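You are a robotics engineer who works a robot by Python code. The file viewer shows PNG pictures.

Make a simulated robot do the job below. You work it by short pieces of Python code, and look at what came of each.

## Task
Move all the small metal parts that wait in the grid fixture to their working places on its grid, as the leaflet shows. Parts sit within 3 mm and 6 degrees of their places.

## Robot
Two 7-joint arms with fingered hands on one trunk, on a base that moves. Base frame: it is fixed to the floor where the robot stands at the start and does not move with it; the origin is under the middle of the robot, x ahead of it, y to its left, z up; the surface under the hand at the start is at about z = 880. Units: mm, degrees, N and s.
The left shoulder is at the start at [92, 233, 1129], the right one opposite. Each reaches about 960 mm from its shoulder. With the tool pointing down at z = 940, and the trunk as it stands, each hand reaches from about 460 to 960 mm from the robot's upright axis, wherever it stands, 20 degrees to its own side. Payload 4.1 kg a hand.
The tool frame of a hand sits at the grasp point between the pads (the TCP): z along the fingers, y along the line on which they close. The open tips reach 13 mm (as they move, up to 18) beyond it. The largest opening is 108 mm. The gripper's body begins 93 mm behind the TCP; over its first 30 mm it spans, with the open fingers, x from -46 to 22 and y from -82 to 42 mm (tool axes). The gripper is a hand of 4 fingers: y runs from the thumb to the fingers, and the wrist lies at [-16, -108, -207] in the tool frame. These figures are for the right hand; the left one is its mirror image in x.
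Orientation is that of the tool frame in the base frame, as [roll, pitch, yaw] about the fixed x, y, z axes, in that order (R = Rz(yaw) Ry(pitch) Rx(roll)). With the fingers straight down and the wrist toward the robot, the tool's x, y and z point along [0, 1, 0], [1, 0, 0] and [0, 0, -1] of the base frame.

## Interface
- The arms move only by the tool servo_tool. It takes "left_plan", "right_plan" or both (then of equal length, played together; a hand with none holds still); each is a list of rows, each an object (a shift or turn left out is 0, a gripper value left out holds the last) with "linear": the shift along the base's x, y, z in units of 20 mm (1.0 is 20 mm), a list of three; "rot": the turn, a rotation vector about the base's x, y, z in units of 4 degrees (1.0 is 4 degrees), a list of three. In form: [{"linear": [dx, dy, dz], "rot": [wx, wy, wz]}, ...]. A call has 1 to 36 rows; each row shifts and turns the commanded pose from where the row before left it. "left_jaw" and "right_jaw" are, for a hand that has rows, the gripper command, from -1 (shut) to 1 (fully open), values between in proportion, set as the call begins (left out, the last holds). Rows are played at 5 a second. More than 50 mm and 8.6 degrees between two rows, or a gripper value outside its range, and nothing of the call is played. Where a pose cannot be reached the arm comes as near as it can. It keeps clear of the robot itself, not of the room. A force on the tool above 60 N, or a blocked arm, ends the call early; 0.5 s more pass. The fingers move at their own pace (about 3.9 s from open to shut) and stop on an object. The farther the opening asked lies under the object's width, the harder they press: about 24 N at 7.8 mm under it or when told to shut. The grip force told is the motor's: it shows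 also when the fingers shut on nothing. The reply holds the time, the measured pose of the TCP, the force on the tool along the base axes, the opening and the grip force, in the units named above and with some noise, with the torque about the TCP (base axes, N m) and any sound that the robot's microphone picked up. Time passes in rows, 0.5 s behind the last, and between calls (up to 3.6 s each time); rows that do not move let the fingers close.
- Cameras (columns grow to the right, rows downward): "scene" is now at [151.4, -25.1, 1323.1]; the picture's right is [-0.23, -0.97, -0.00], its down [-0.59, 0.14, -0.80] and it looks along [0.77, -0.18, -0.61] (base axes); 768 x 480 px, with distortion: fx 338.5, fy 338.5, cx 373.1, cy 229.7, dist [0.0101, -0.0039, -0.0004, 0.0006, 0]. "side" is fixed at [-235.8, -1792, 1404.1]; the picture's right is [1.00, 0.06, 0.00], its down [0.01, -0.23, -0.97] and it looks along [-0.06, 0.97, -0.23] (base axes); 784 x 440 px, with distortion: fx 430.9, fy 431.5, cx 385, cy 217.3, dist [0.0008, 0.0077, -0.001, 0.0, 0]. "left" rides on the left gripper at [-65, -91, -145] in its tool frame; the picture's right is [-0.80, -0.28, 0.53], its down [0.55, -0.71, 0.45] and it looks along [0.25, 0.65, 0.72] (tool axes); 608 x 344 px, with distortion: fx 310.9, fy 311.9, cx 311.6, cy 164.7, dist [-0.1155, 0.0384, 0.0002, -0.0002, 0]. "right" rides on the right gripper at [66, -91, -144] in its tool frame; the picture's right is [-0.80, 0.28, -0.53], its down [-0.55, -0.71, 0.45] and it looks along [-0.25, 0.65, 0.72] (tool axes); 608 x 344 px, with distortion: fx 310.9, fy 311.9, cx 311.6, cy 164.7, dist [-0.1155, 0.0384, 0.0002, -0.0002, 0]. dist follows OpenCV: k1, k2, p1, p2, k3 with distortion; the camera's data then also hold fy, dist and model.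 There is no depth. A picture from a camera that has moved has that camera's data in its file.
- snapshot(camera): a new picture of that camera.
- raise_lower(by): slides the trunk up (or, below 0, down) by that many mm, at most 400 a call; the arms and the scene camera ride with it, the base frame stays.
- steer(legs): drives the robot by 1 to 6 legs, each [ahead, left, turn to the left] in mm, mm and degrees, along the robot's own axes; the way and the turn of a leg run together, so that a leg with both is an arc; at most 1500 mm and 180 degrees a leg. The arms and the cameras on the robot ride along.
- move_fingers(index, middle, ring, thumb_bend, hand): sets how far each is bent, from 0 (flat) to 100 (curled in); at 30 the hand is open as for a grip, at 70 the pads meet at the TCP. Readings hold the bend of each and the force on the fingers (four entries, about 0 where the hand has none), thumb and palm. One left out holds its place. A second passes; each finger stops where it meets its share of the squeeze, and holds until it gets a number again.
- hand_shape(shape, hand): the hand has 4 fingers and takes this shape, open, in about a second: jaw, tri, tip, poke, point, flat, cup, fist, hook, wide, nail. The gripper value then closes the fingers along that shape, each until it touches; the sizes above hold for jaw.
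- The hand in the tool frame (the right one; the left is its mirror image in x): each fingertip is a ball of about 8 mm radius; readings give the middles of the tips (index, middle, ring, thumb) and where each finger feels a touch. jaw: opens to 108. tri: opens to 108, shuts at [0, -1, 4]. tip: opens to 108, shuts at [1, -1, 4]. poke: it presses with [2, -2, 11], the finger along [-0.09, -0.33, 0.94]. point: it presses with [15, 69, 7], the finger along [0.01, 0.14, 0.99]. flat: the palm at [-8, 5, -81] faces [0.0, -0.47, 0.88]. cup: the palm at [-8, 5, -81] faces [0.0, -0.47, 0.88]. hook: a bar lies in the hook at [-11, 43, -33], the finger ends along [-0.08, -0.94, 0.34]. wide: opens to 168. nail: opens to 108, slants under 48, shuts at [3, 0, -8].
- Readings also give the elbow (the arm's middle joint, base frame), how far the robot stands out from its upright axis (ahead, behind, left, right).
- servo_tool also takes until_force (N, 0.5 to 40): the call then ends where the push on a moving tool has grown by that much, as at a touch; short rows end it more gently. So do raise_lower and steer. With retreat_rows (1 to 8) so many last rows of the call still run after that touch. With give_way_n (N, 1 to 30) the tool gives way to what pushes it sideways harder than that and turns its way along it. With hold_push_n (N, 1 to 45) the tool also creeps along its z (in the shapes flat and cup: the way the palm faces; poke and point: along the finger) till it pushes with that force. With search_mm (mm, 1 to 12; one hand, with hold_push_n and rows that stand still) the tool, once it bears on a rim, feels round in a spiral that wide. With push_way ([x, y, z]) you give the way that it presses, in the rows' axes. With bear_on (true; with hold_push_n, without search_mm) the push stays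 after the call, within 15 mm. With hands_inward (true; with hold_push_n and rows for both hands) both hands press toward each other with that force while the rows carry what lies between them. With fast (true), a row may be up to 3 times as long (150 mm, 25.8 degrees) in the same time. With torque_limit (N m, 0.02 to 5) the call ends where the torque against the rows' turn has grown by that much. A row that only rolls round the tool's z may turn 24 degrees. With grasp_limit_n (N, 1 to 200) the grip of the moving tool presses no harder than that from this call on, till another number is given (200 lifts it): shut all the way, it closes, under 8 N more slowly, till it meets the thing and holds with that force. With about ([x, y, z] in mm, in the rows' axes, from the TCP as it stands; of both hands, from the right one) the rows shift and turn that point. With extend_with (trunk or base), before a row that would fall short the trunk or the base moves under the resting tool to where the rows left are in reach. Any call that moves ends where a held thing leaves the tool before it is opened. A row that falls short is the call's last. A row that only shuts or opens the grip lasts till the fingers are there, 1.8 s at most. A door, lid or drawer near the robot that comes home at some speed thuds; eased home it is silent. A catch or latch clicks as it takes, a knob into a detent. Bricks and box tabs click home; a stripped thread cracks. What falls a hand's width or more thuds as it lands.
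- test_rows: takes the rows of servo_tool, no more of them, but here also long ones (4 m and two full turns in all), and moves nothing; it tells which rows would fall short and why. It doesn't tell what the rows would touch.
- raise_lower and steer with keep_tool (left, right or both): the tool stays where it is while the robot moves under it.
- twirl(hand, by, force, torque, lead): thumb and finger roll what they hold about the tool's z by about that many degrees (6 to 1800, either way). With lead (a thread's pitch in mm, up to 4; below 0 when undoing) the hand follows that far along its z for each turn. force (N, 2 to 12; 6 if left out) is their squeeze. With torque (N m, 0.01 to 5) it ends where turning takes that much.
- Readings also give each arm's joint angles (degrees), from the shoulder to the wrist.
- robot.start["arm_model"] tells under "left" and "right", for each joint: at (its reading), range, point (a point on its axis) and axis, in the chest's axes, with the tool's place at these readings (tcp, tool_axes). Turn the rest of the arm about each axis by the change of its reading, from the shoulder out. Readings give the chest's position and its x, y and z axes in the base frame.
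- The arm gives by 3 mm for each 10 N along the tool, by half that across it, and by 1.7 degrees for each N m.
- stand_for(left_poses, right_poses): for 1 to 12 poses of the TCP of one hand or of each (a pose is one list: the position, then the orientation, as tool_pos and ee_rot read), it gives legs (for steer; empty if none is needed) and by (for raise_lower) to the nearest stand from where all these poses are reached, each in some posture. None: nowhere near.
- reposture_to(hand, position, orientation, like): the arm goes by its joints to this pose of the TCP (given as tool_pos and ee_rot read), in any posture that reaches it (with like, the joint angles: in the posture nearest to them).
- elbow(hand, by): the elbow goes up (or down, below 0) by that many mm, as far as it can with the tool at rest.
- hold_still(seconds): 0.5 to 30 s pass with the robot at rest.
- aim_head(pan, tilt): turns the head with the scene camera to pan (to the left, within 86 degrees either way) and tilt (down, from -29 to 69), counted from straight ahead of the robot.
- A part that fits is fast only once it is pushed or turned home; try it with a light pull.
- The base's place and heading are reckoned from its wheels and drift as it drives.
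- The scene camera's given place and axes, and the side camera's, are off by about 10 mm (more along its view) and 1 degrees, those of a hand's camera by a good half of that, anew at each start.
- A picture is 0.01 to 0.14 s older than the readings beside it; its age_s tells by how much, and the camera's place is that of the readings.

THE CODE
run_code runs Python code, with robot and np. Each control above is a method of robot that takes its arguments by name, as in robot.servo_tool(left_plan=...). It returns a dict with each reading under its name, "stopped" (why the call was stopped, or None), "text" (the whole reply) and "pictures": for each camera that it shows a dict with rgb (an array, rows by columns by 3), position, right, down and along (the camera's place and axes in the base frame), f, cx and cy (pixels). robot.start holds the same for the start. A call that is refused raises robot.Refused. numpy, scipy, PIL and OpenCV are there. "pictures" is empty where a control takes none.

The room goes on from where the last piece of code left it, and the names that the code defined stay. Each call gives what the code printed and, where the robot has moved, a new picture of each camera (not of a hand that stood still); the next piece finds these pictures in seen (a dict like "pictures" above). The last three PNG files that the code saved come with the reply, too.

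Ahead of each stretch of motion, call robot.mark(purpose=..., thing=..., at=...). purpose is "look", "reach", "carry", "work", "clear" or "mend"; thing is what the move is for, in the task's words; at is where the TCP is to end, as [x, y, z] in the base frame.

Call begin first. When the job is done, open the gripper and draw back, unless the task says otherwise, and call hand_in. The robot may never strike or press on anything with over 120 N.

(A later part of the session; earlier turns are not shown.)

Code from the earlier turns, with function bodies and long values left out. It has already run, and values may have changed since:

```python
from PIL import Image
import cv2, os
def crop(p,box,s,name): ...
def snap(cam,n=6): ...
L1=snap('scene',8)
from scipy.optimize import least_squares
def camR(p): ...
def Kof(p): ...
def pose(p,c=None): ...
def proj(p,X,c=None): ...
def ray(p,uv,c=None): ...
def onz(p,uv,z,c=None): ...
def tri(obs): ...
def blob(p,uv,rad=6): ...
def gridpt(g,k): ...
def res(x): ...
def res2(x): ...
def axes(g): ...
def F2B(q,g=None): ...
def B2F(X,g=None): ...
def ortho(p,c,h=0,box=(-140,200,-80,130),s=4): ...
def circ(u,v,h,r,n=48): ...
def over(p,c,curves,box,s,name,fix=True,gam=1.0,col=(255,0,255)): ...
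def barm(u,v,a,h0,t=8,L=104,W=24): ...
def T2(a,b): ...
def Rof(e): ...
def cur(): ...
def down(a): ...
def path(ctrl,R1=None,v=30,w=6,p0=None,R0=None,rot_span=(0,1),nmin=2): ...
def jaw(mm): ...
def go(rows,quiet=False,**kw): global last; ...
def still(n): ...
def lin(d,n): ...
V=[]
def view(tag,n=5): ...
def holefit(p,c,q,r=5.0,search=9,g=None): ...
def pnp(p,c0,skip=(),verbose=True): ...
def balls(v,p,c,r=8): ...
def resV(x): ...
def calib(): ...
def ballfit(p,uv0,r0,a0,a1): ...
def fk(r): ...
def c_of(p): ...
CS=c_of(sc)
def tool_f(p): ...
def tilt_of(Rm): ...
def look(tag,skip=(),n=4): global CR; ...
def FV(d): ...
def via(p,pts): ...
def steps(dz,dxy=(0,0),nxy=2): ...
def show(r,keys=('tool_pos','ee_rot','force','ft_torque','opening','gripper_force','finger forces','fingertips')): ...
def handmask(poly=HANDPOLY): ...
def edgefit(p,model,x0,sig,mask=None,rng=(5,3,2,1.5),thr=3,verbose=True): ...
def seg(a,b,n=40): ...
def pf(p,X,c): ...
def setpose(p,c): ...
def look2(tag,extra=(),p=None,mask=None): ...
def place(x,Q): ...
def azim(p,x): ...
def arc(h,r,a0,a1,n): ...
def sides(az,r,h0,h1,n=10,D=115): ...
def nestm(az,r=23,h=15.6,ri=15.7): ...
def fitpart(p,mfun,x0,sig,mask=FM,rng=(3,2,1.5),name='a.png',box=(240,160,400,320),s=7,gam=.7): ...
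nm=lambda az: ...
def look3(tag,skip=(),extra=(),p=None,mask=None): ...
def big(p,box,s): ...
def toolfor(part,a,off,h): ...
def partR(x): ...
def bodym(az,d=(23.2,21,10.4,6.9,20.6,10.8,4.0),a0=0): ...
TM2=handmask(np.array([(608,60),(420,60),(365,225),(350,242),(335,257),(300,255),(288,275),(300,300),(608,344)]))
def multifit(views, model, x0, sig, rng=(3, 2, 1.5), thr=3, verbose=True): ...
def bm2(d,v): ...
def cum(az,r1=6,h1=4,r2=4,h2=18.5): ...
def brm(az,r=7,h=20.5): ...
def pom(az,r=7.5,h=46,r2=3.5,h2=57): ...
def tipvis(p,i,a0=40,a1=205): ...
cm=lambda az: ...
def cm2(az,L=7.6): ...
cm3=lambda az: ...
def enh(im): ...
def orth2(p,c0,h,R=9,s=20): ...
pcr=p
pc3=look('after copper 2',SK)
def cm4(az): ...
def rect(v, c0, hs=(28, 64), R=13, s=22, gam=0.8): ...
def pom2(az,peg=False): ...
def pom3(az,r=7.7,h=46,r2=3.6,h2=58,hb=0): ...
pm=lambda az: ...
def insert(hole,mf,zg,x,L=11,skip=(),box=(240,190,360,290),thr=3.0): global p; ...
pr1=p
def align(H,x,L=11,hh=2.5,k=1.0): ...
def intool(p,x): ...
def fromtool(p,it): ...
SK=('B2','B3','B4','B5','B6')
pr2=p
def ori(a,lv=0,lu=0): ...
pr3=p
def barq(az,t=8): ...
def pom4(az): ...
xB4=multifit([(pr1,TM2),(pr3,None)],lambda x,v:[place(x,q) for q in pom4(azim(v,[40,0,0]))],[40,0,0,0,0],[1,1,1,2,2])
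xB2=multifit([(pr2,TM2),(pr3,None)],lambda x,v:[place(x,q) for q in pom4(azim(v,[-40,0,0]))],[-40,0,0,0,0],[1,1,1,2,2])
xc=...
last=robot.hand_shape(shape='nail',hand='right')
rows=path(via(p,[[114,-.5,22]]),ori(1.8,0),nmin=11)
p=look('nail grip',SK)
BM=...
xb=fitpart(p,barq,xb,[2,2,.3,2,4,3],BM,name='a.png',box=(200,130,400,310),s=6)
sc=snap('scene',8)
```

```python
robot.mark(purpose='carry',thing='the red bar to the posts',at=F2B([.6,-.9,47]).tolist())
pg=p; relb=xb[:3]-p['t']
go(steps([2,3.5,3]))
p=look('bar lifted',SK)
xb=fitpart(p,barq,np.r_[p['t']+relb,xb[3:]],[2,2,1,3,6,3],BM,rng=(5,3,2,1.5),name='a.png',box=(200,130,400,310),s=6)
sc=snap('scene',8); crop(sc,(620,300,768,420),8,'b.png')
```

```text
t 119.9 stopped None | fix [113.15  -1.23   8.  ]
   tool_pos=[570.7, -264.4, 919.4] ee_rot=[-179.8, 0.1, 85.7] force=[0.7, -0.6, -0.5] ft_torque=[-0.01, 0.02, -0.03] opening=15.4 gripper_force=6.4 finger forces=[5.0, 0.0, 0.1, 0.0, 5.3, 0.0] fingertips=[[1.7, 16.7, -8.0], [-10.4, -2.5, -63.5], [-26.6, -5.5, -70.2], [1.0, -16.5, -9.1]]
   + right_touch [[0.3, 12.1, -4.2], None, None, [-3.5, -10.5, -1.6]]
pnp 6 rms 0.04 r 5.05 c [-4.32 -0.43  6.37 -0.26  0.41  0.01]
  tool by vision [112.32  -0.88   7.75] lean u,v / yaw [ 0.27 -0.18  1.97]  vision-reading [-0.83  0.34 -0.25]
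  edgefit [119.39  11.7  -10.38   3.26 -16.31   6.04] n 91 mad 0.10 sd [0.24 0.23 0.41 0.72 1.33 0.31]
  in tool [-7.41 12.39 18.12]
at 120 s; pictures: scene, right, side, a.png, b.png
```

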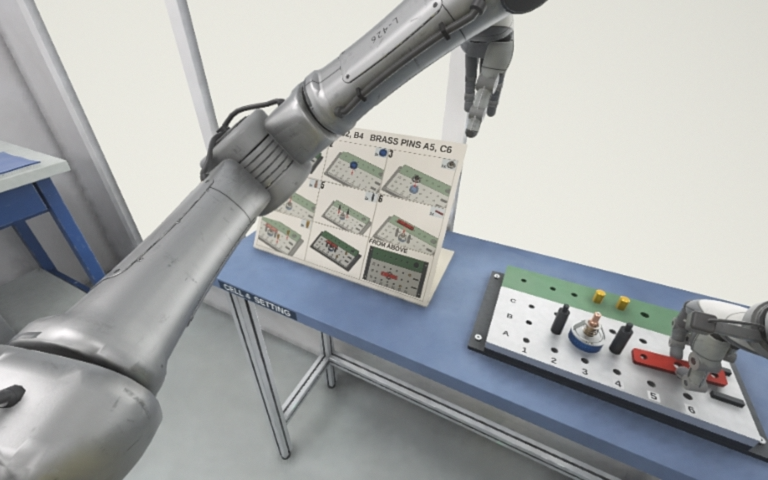

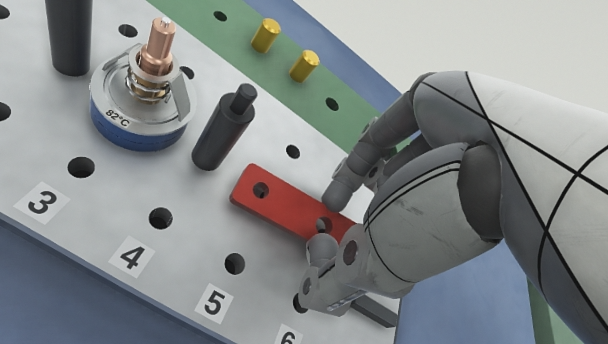

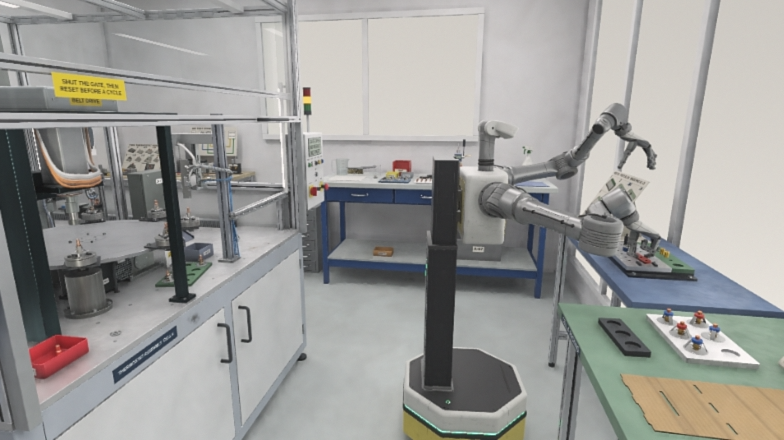

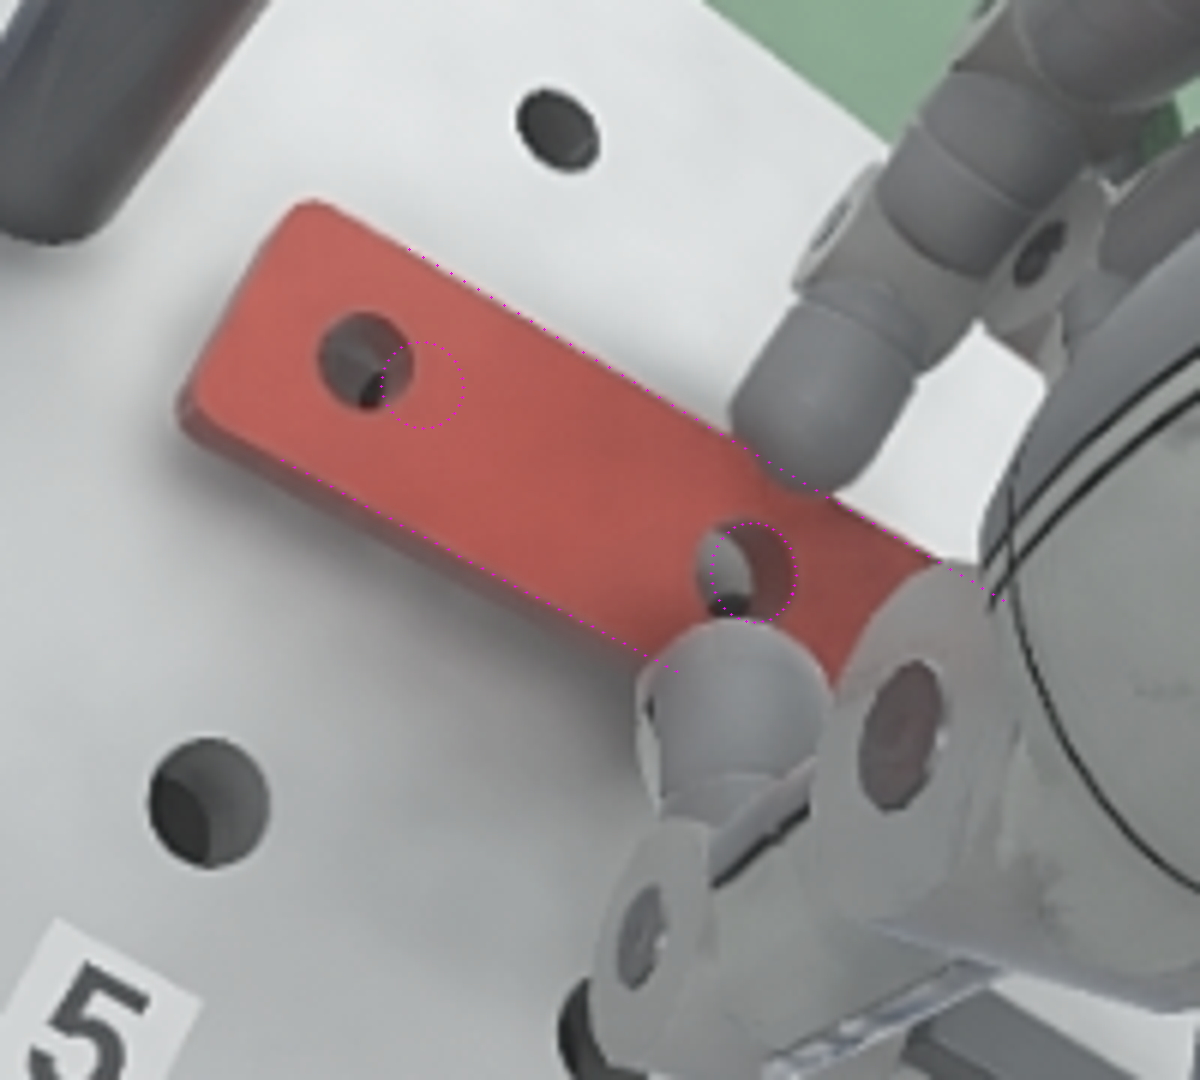

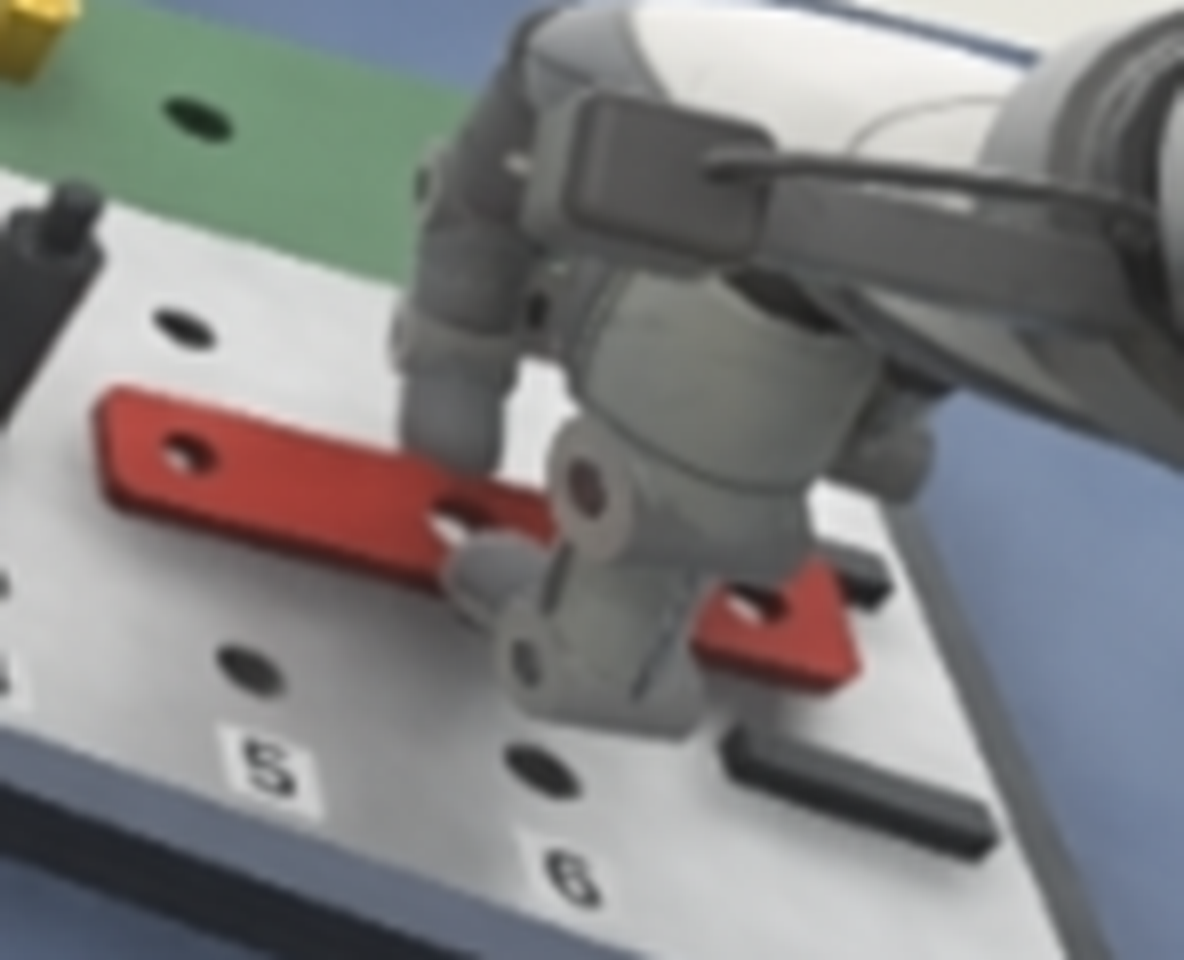

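```python
pnp(sc,CS,skip=SK)
def bpts(x): return place(x,np.array([[-40,0,8],[0,0,8],[-48.5,10,8],[-48.5,-10,8]]))
uvh=np.array([(365,360),(745,570),(312,203),(197,398)])/6+[200,130]-.42
uvs=np.array([(191,453),(465,520),(112,390),(115,487)])/8+[620,300]-.44
s=least_squares(lambda x:np.r_[((pf(p,bpts(x),p['c'])-uvh)*np.array([1,1,.3,.3])[:,None]).ravel(),((pf(sc,bpts(x),sc['c'])-uvs)*np.array([1,1,.3,.3])[:,None]).ravel()],[111.4,0,3,0,-15,2]); print(s.x,s.cost)
def barq2(d=None,v=None): 
    t=8; return [arc(t,4.1,0,6.28,30)+[-40,0,0],arc(t,5.0,0,6.28,34),seg([-47,11,t],[-12,11,t],30),seg([-47,-11,t],[-12,-11,t],30),seg([-47,-11,0],[-12,-11,0],20)]
xb2=multifit([(p,BM),(sc,None)],lambda x,v:[place(x,q) for q in barq2()],s.x,[2,2,2,4,6,3],rng=(2,1.5,1.2))
print('corners',place(xb2,np.array([[-50,-11,0],[-50,11,0],[50,-11,0],[50,11,0]])))
print('edges in tool',(place(xb2,np.array([[0,-11,8],[0,11,8]]))-p['t'])@p['Rm'])
over(p,p['c'],[place(xb2,q) for q in barq2()],(200,130,400,310),6,'a.png',gam=.7)
def railm(u0,u1,v0,v1,h):
    out=[]
    for s_ in (1,-1):
        a,b=sorted((s_*v0,s_*v1)); cs=[(u0,a),(u1,a),(u1,b),(u0,b),(u0,a)]
        out+=[seg(np.r_[cs[i],h],np.r_[cs[i+1],h],14 if i%2==0 else 5) for i in range(4)]+[seg([u0,a,0],[u1,a,0],14),seg([u0,a,0],[u0,b,0],5)]
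    return out
Rl=railm(147,177,22,28,6); v6=V[6]
a=over(v6,v6['c'],Rl,(325,285,400,344),9,None,gam=.7); b=over(V[0],V[0]['c'],Rl,(92,145,167,204),9,None,gam=.7)
Image.fromarray(np.hstack([a,b])).save('b.png')
```

```text
pnp 11 rms 0.05 r 4.57 c [  4.06  -6.85 -13.46   0.07   1.12   0.71]
[111.58   0.72   5.29  -1.69 -16.96   4.47] 2.041868969464544
  multifit [112.01   0.34   4.31  -1.35 -12.78   4.38] n [140, 126] mad 0.11 sd [0.08 0.14 0.18 0.37 0.34 0.2 ]
corners [[ 63.05 -13.95  -0.11]
 [ 61.31   7.44   4.71]
 [162.71  -6.76   3.91]
 [160.97  14.63   8.72]]
edges in tool [[  0.01 -11.25  -1.91]
 [  0.99  10.17  -6.8 ]]
at 120 s; pictures: a.png, b.png
```

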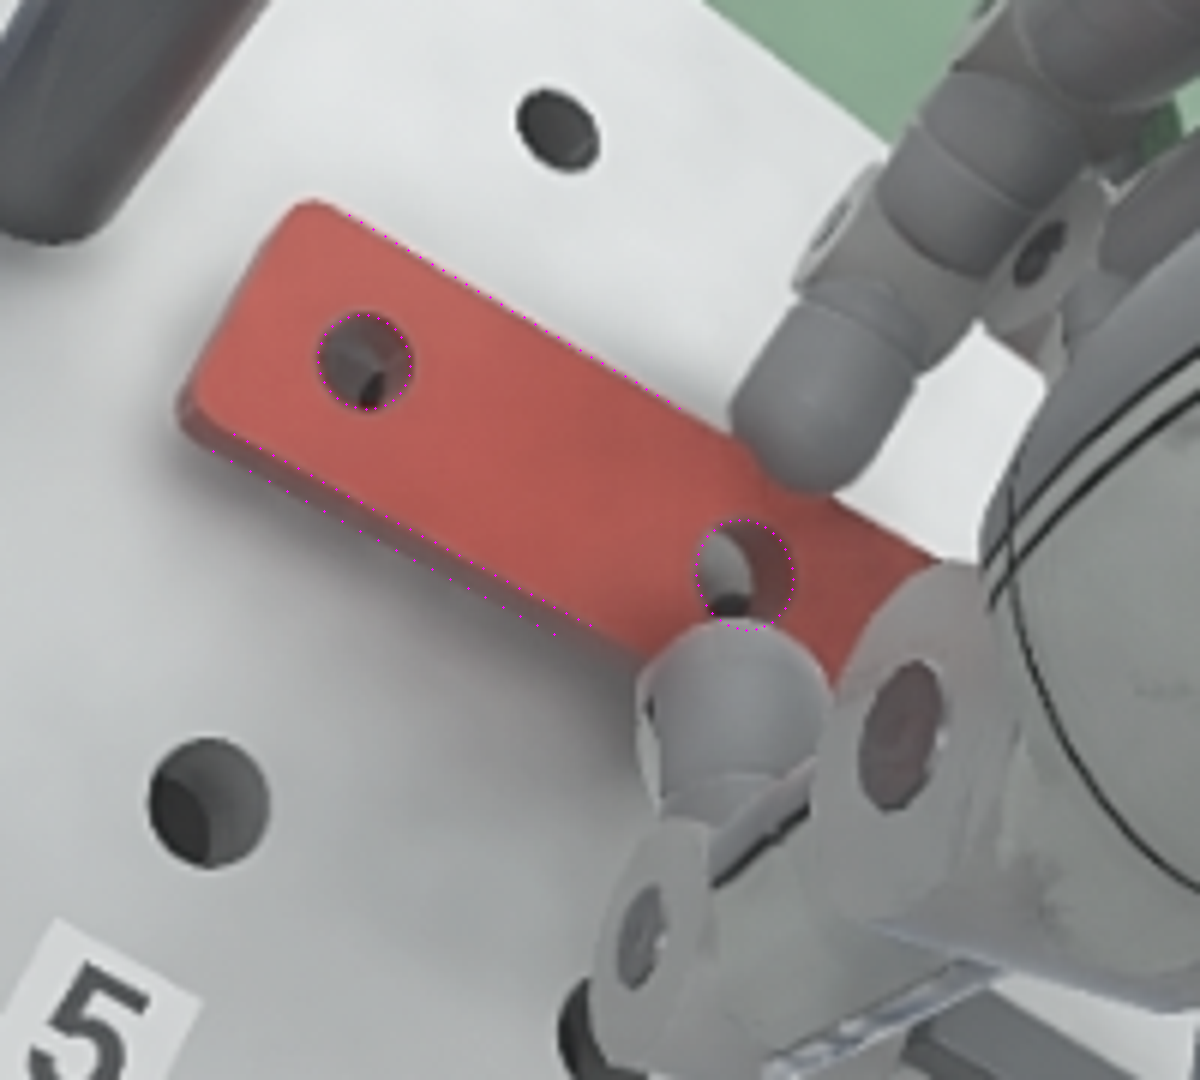

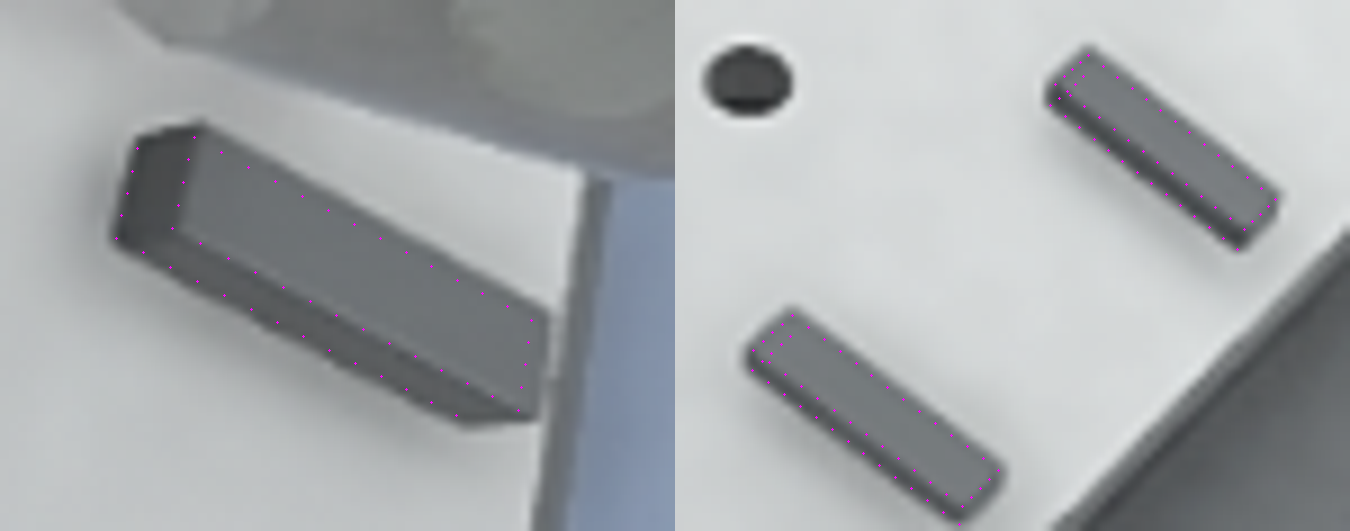

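```python
robot.mark(purpose='mend',thing='the red bar onto its rest rail, for a sure grip',at=F2B([159,24,11]).tolist())
t=p['t']; rel=xb2[:3]-t
tg=np.array([158,25.3,8.6])-rel
go(path(via(p,[t+[6,3,5.5],tg+[-8,-3,.5],tg]),ori(-2,0),v=9))
p=look('bar over rail',SK)
sc=snap('scene',8); pnp(sc,CS,skip=SK)
crop(sc,(620,300,768,420),8,'b.png'); crop(p,(200,130,400,310),6,'a.png')
```

```text
t 122.2 stopped None | fix [159.45  24.03  12.7 ]
   tool_pos=[590.7, -313.2, 924.1] ee_rot=[-179.9, 0.1, 81.6] force=[0.4, -0.2, 0.1] ft_torque=[0.0, 0.0, 0.03] opening=15.4 gripper_force=6.8 finger forces=[5.3, 0.0, 0.0, 0.1, 6.3, 0.0] fingertips=[[1.7, 16.7, -8.0], [-10.4, -2.5, -63.5], [-26.6, -5.5, -70.2], [1.0, -16.5, -9.1]]
   + right_touch [[0.1, 10.8, -4.6], None, None, [-2.1, -10.7, -1.1]]
pnp 4 rms 0.01 r 5.05 c [-3.2  -0.47  6.62 -0.39  0.33  0.  ]
  tool by vision [158.3   23.85  12.44] lean u,v / yaw [ 0.22 -0.07 -2.13]  vision-reading [-1.15 -0.18 -0.26]
pnp 11 rms 0.06 r 4.57 c [  3.8   -7.28 -13.26   0.04   1.14   0.71]
at 122 s; pictures: scene, right, side, b.png, a.png
```

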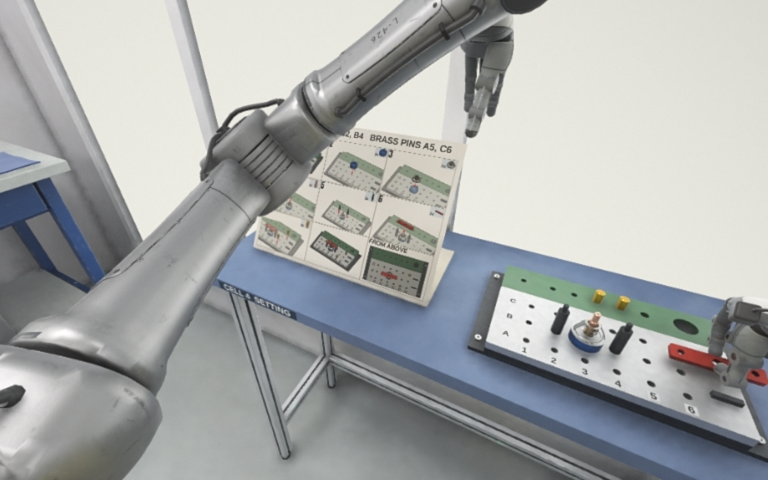

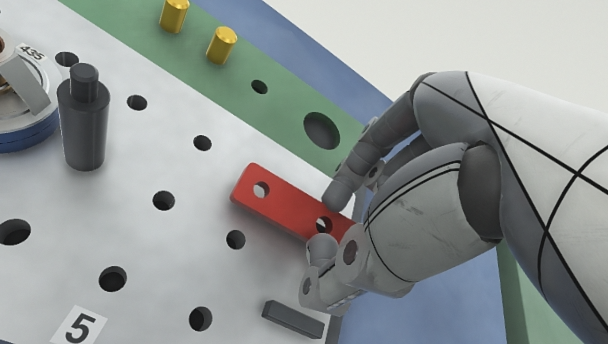

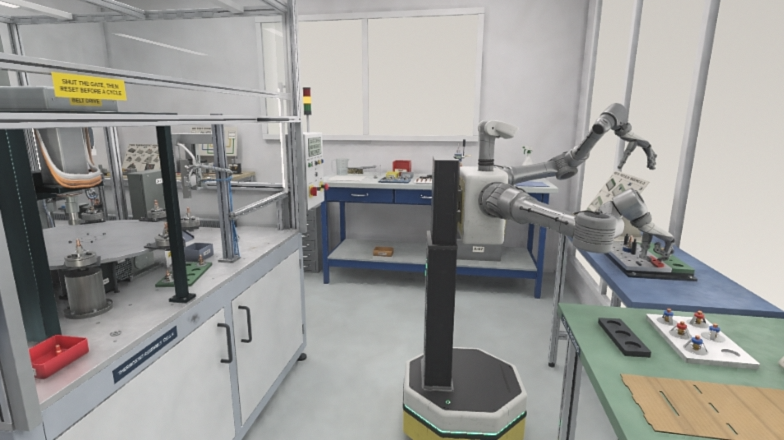

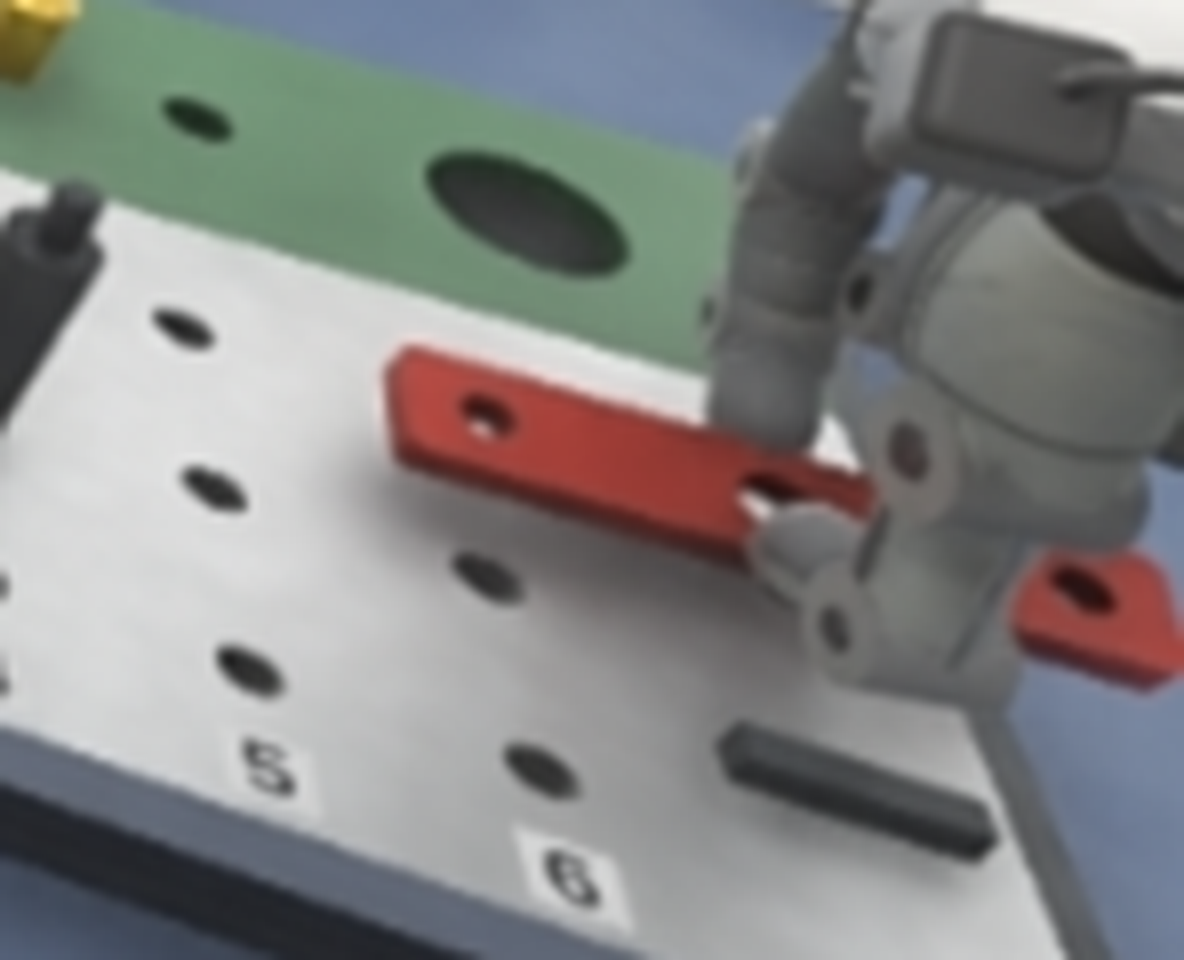

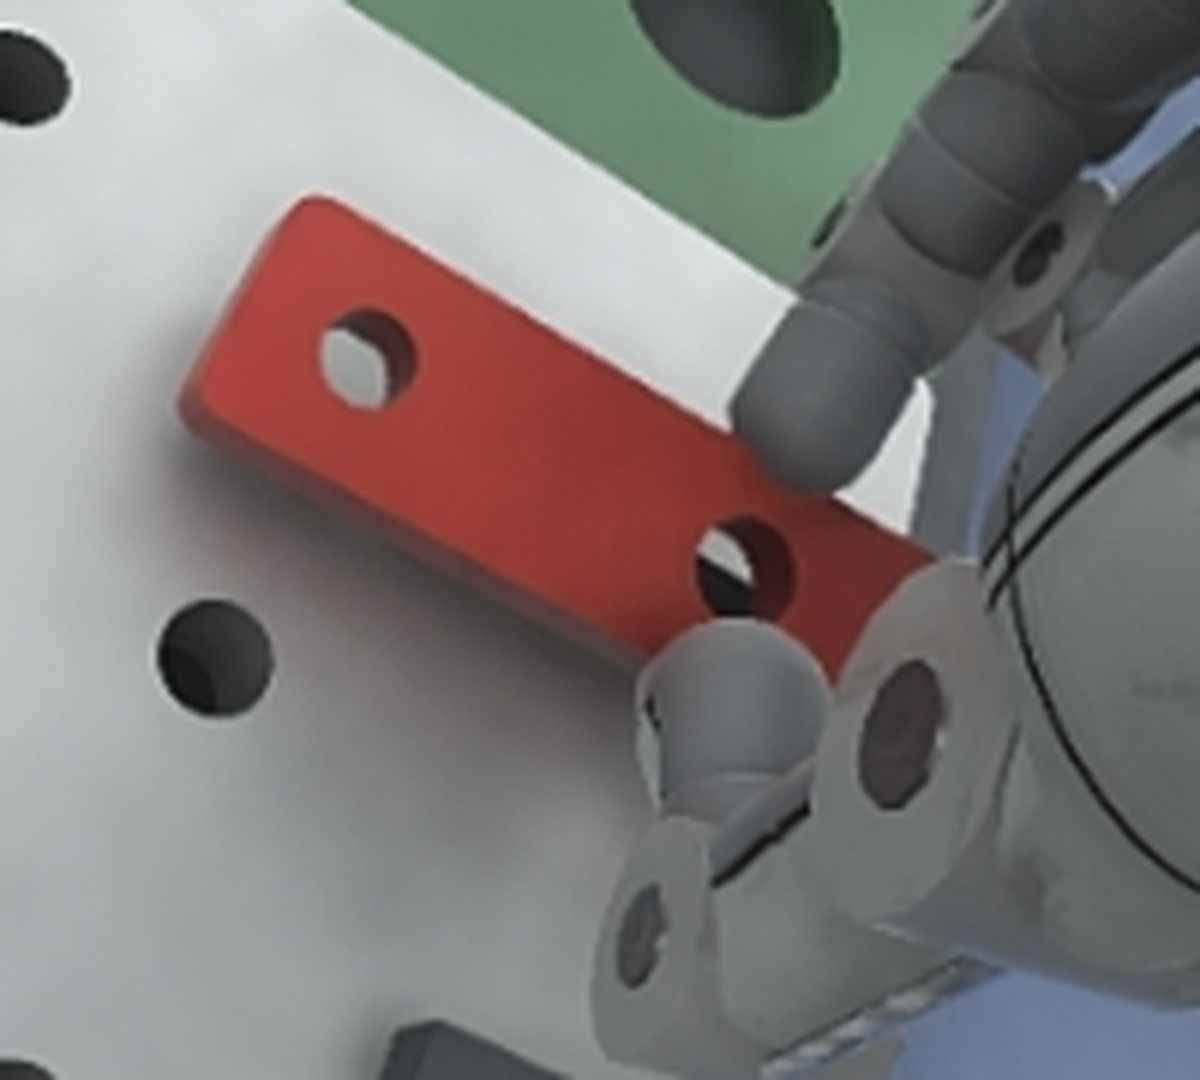

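```python
SK=('B2','B3','B4')
p=look('bar over rail',SK+('C6',))
xb3=multifit([(p,BM),(sc,None)],lambda x,v:[place(x,q) for q in barq2()],np.r_[p['t']+rel,-2,-12.7,.3],[2,2,1,4,6,3],rng=(2,1.5,1.2))
com=place(xb3,[0,0,4]); print('com',com,'underside at rail near edge',place(xb3,[-11,-3.5,0]))
dz=place(xb3,[-11,-4,0])[2]-6+.8
assert abs(com[1]-25)<2.5 and 0<dz<4
go(steps([-dz/3]*3,(0,25-com[1])))
p=look('bar on rail',SK+('C6',)); sc=snap('scene',6); pnp(sc,CS,skip=SK+('C6',))
xb3=multifit([(p,BM),(sc,None)],lambda x,v:[place(x,q) for q in barq2()],np.r_[p['t']+rel,xb3[3:]],[2,2,1,4,6,3],rng=(3,2,1.5,1.2))
com=place(xb3,[0,0,4]); print('com',com,'underside',place(xb3,[-11,-3.5,0]))
assert abs(com[1]-25)<1.3 and com[2]<12.3
go(still(1),right_jaw=jaw(33))
p=look('bar on rail free',SK+('C6',)); sc=snap('scene',6); pnp(sc,CS,skip=SK+('C6',))
xb4=multifit([(p,BM),(sc,None)],lambda x,v:[place(x,q) for q in barq2()],[com[0],25,6,0,0,0],[2,2,1,4,6,3],rng=(4,3,2,1.5,1.2))
over(p,p['c'],[place(xb4,q) for q in barq2()],(200,130,400,310),6,'a.png',gam=.7); crop(sc,(620,300,768,420),8,'b.png')
```

```text
pnp 6 rms 0.04 r 5.06 c [-3.3  -0.45  6.55 -0.38  0.38 -0.01]
  tool by vision [158.3   23.83  12.51] lean u,v / yaw [ 0.26 -0.04 -2.14]  vision-reading [-1.15 -0.2  -0.19]
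  multifit [158.04  25.28   9.08  -1.27 -12.69   0.31] n [138, 132] mad 0.12 sd [0.09 0.14 0.18 0.38 0.32 0.21]
com [157.95  24.41  12.98] underside at rail near edge [147.07  21.84   8.06]
t 123.3 stopped None | fix [159.42  24.33  12.1 ]
   tool_pos=[591.0, -313.2, 923.5] ee_rot=[-179.9, 0.1, 81.6] force=[-2.1, -0.1, 4.3] ft_torque=[-0.01, 0.07, -0.03] opening=18.9 gripper_force=7.6 finger forces=[5.6, 0.0, 0.0, 0.1, 8.0, 0.1] fingertips=[[1.7, 16.7, -8.0], [-10.4, -2.5, -63.5], [-26.6, -5.5, -70.2], [1.0, -16.9, -9.0]]
   + right_touch [[0.6, 11.2, -5.4], None, None, [-2.5, -11.6, -1.7]]
pnp 6 rms 0.06 r 5.05 c [-5.39 -1.08  4.93 -0.4   0.36 -0.01]
  tool by vision [158.26  24.65  11.73] lean u,v / yaw [ 0.28 -0.01 -2.16]  vision-reading [-1.16  0.32 -0.37]
pnp 12 rms 0.05 r 4.56 c [  3.46  -7.23 -12.95   0.03   1.18   0.69]
  multifit [157.82  25.69   8.97  -0.5  -11.93   0.58] n [140, 130] mad 0.15 sd [0.09 0.14 0.18 0.35 0.32 0.2 ]
com [157.78  24.86  12.88] underside [146.86  22.17   8.13]
Traceback (most recent call last):
  File "code61", line 12, in <module>
    assert abs(com[1]-25)<1.3 and com[2]<12.3
           ^^^^^^^^^^^^^^^^^^^^^^^^^^^^^^^^^^
AssertionError
at 123 s; pictures: scene, side
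```

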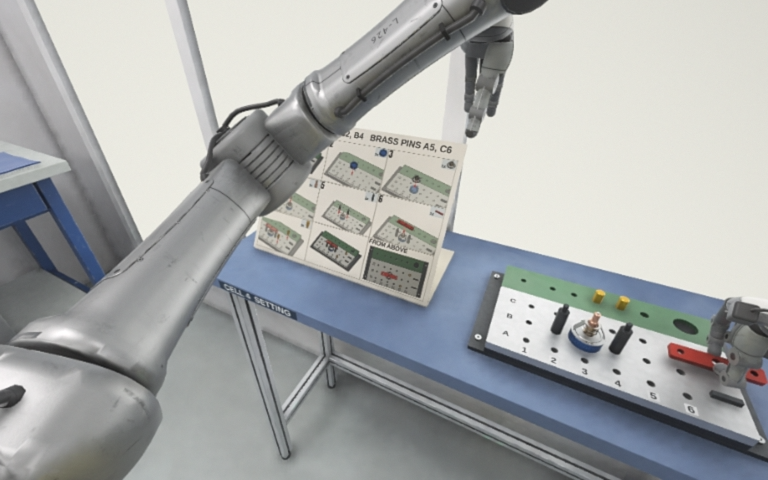

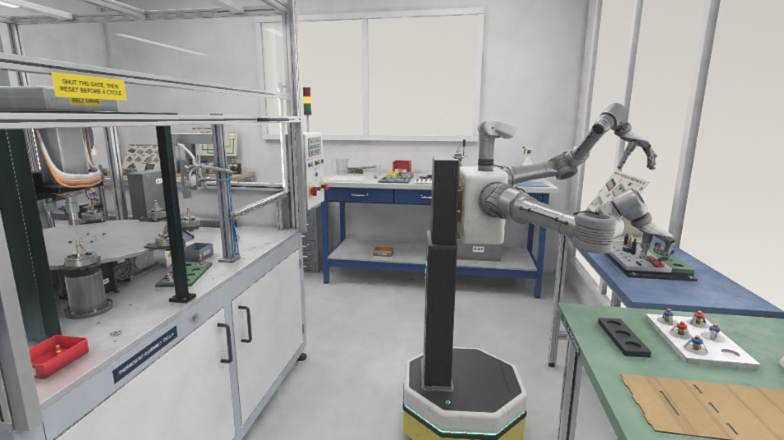

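```python
def railsil(d,v,s_):
    u0,u1,v0,v1,h=d; a,b=sorted((s_*v0,s_*v1))
    P8=np.array([[u,w,z] for u in(u0,u1) for w in(a,b) for z in(0,h)]); 
    key=(id(v),s_)
    if key not in HC: HC[key]=cv2.convexHull(pf(v,P8,v['c']).astype(np.float32),returnPoints=False).ravel()
    hh=HC[key]
    return [seg(P8[hh[i]]*.88+P8[hh[i-1]]*.12,P8[hh[i]]*.12+P8[hh[i-1]]*.88,8) for i in range(len(hh))]
HC={}
vs=[(V[0],None),(V[6],None),(p,None),(L1,None)]; L1['c']=c_of(L1)
dr=multifit(vs,lambda d,v:railsil(d,v,-1),[146.5,178,21.5,28.5,6.5],[2,2,2,2,2],rng=(2.5,1.5,1.2))
dr2=multifit([(V[0],None),(L1,None)],lambda d,v:railsil(d,v,1),[146.5,178,21.5,28.5,6.5],[2,2,2,2,2],rng=(2.5,1.5,1.2))
over(p,p['c'],[place(xb3,q) for q in barq2()]+railm(*dr),(200,130,400,344),5,'a.png',gam=.7)
over(sc,sc['c'],[place(xb3,q) for q in barq2()]+railm(*dr)+[place(xb3,circ(40,0,8,4.1,16))],(650,320,768,415),10,'b.png',gam=.7)
sd=snap('side',8); crop(sd,(610,235,700,290),14,'c.png')
```

```text
multifit [146.46 177.66  21.3   28.71   7.46] n [48, 46, 43, 48] mad 0.10 sd [0.05 0.08 0.05 0.04 0.13]
  multifit [146.41 177.54  21.47  28.67   7.25] n [48, 48] mad 0.11 sd [0.11 0.1  0.14 0.18 0.23]
at 123 s; pictures: a.png, b.png, c.png
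```

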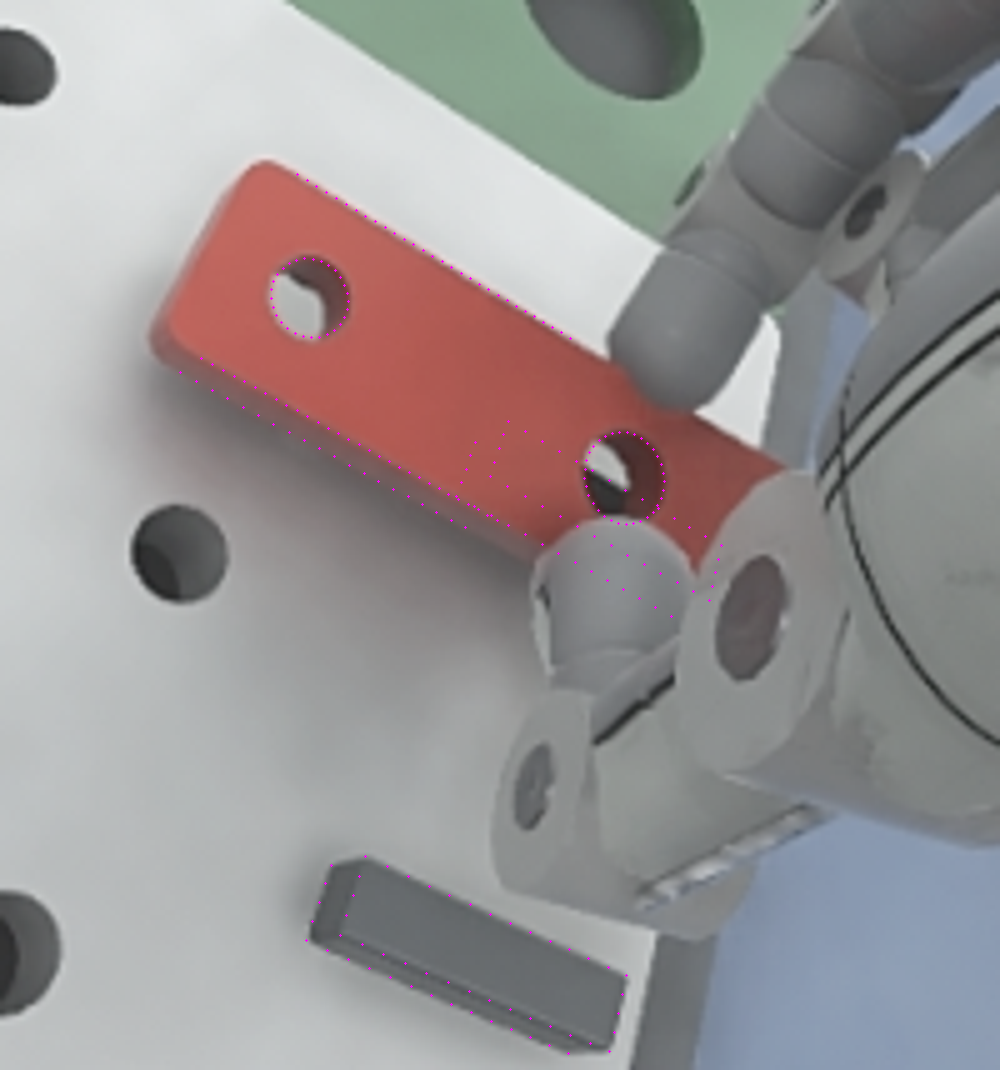

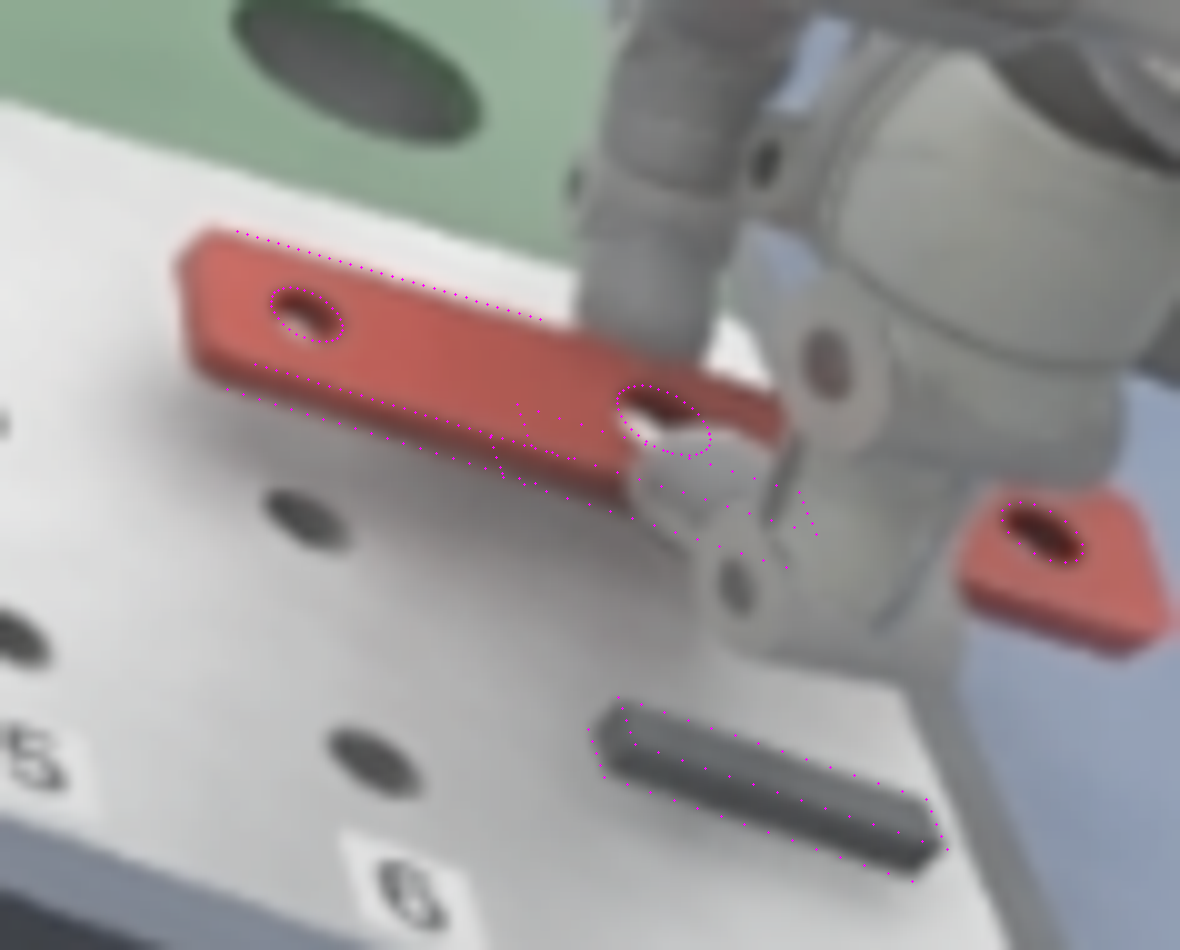

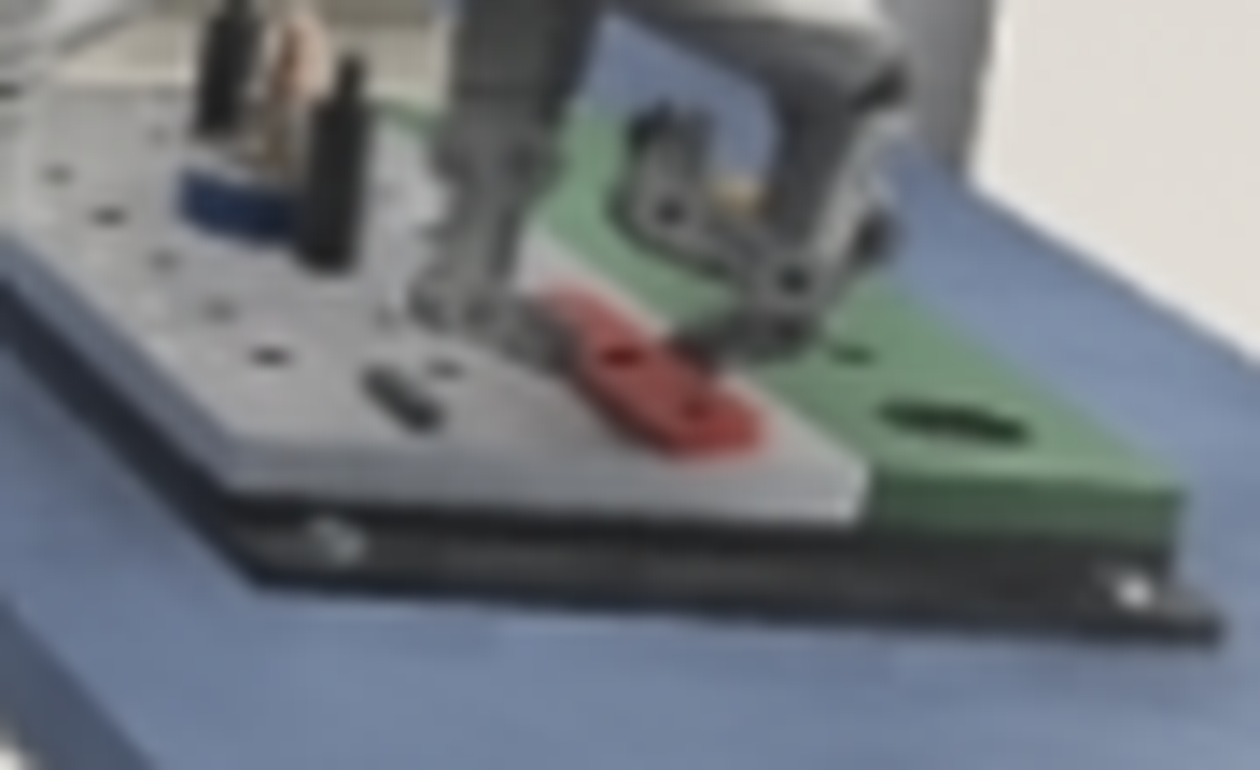

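```python
go(steps([.9,.8]))
go(still(1),right_jaw=jaw(33))
p=look('bar on rail free',SK+('C6',)); sc=snap('scene',6); pnp(sc,CS,skip=SK+('C6',))
xb4=multifit([(p,BM),(sc,None)],lambda x,v:[place(x,q) for q in barq2()],[com[0],25.7,7.6,0,0,0],[2,2,1,4,6,3],rng=(4,3,2,1.5,1.2))
over(p,p['c'],[place(xb4,q) for q in barq2()],(200,130,400,310),6,'a.png',gam=.7); crop(sc,(620,300,768,420),8,'b.png')
```

```text
t 124.2 stopped None | fix [159.26  24.82  12.5 ]
   tool_pos=[591.5, -313.1, 923.9] ee_rot=[-179.9, 0.1, 81.6] force=[-1.1, -0.5, 2.7] ft_torque=[-0.01, 0.01, 0.03] opening=17.8 gripper_force=7.2 finger forces=[4.7, 0.1, 0.0, 0.1, 6.4, 0.0] fingertips=[[1.7, 16.7, -8.0], [-10.4, -2.5, -63.5], [-26.6, -5.5, -70.2], [1.0, -16.9, -9.0]]
   + right_touch [[-0.3, 11.5, -4.6], None, None, [-3.8, -11.5, -1.9]]
t 125.6 stopped None | fix [158.58  24.64  11.5 ]
   tool_pos=[591.4, -312.4, 922.9] ee_rot=[-179.9, 0.1, 81.6] force=[-0.4, 0.0, 0.2] ft_torque=[0.0, 0.01, -0.02] opening=33.1 gripper_force=0.1 finger forces=[0.1, 0.0, 0.0, 0.0, 0.0, 0.0] fingertips=[[1.0, 23.6, -8.0], [-10.7, -3.3, -51.2], [-26.3, -6.3, -61.4], [-0.9, -24.4, -9.1]]
   + right_mean force [0.1, -0.15, 0.65]
pnp 6 rms 0.05 r 5.05 c [-6.81 -1.12  6.4  -0.4   0.36 -0.06]
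  tool by vision [158.14  25.44  11.41] lean u,v / yaw [ 0.28 -0.09 -2.15]  vision-reading [-0.44  0.8  -0.09]
pnp 12 rms 0.05 r 4.57 c [  3.62  -7.46 -13.05   0.02   1.17   0.71]
  multifit [157.75  25.53   8.02  -0.43  -0.33   0.85] n [144, 144] mad 0.10 sd [0.08 0.13 0.16 0.27 0.24 0.2 ]
at 126 s; pictures: scene, right, side, a.png, b.png
```

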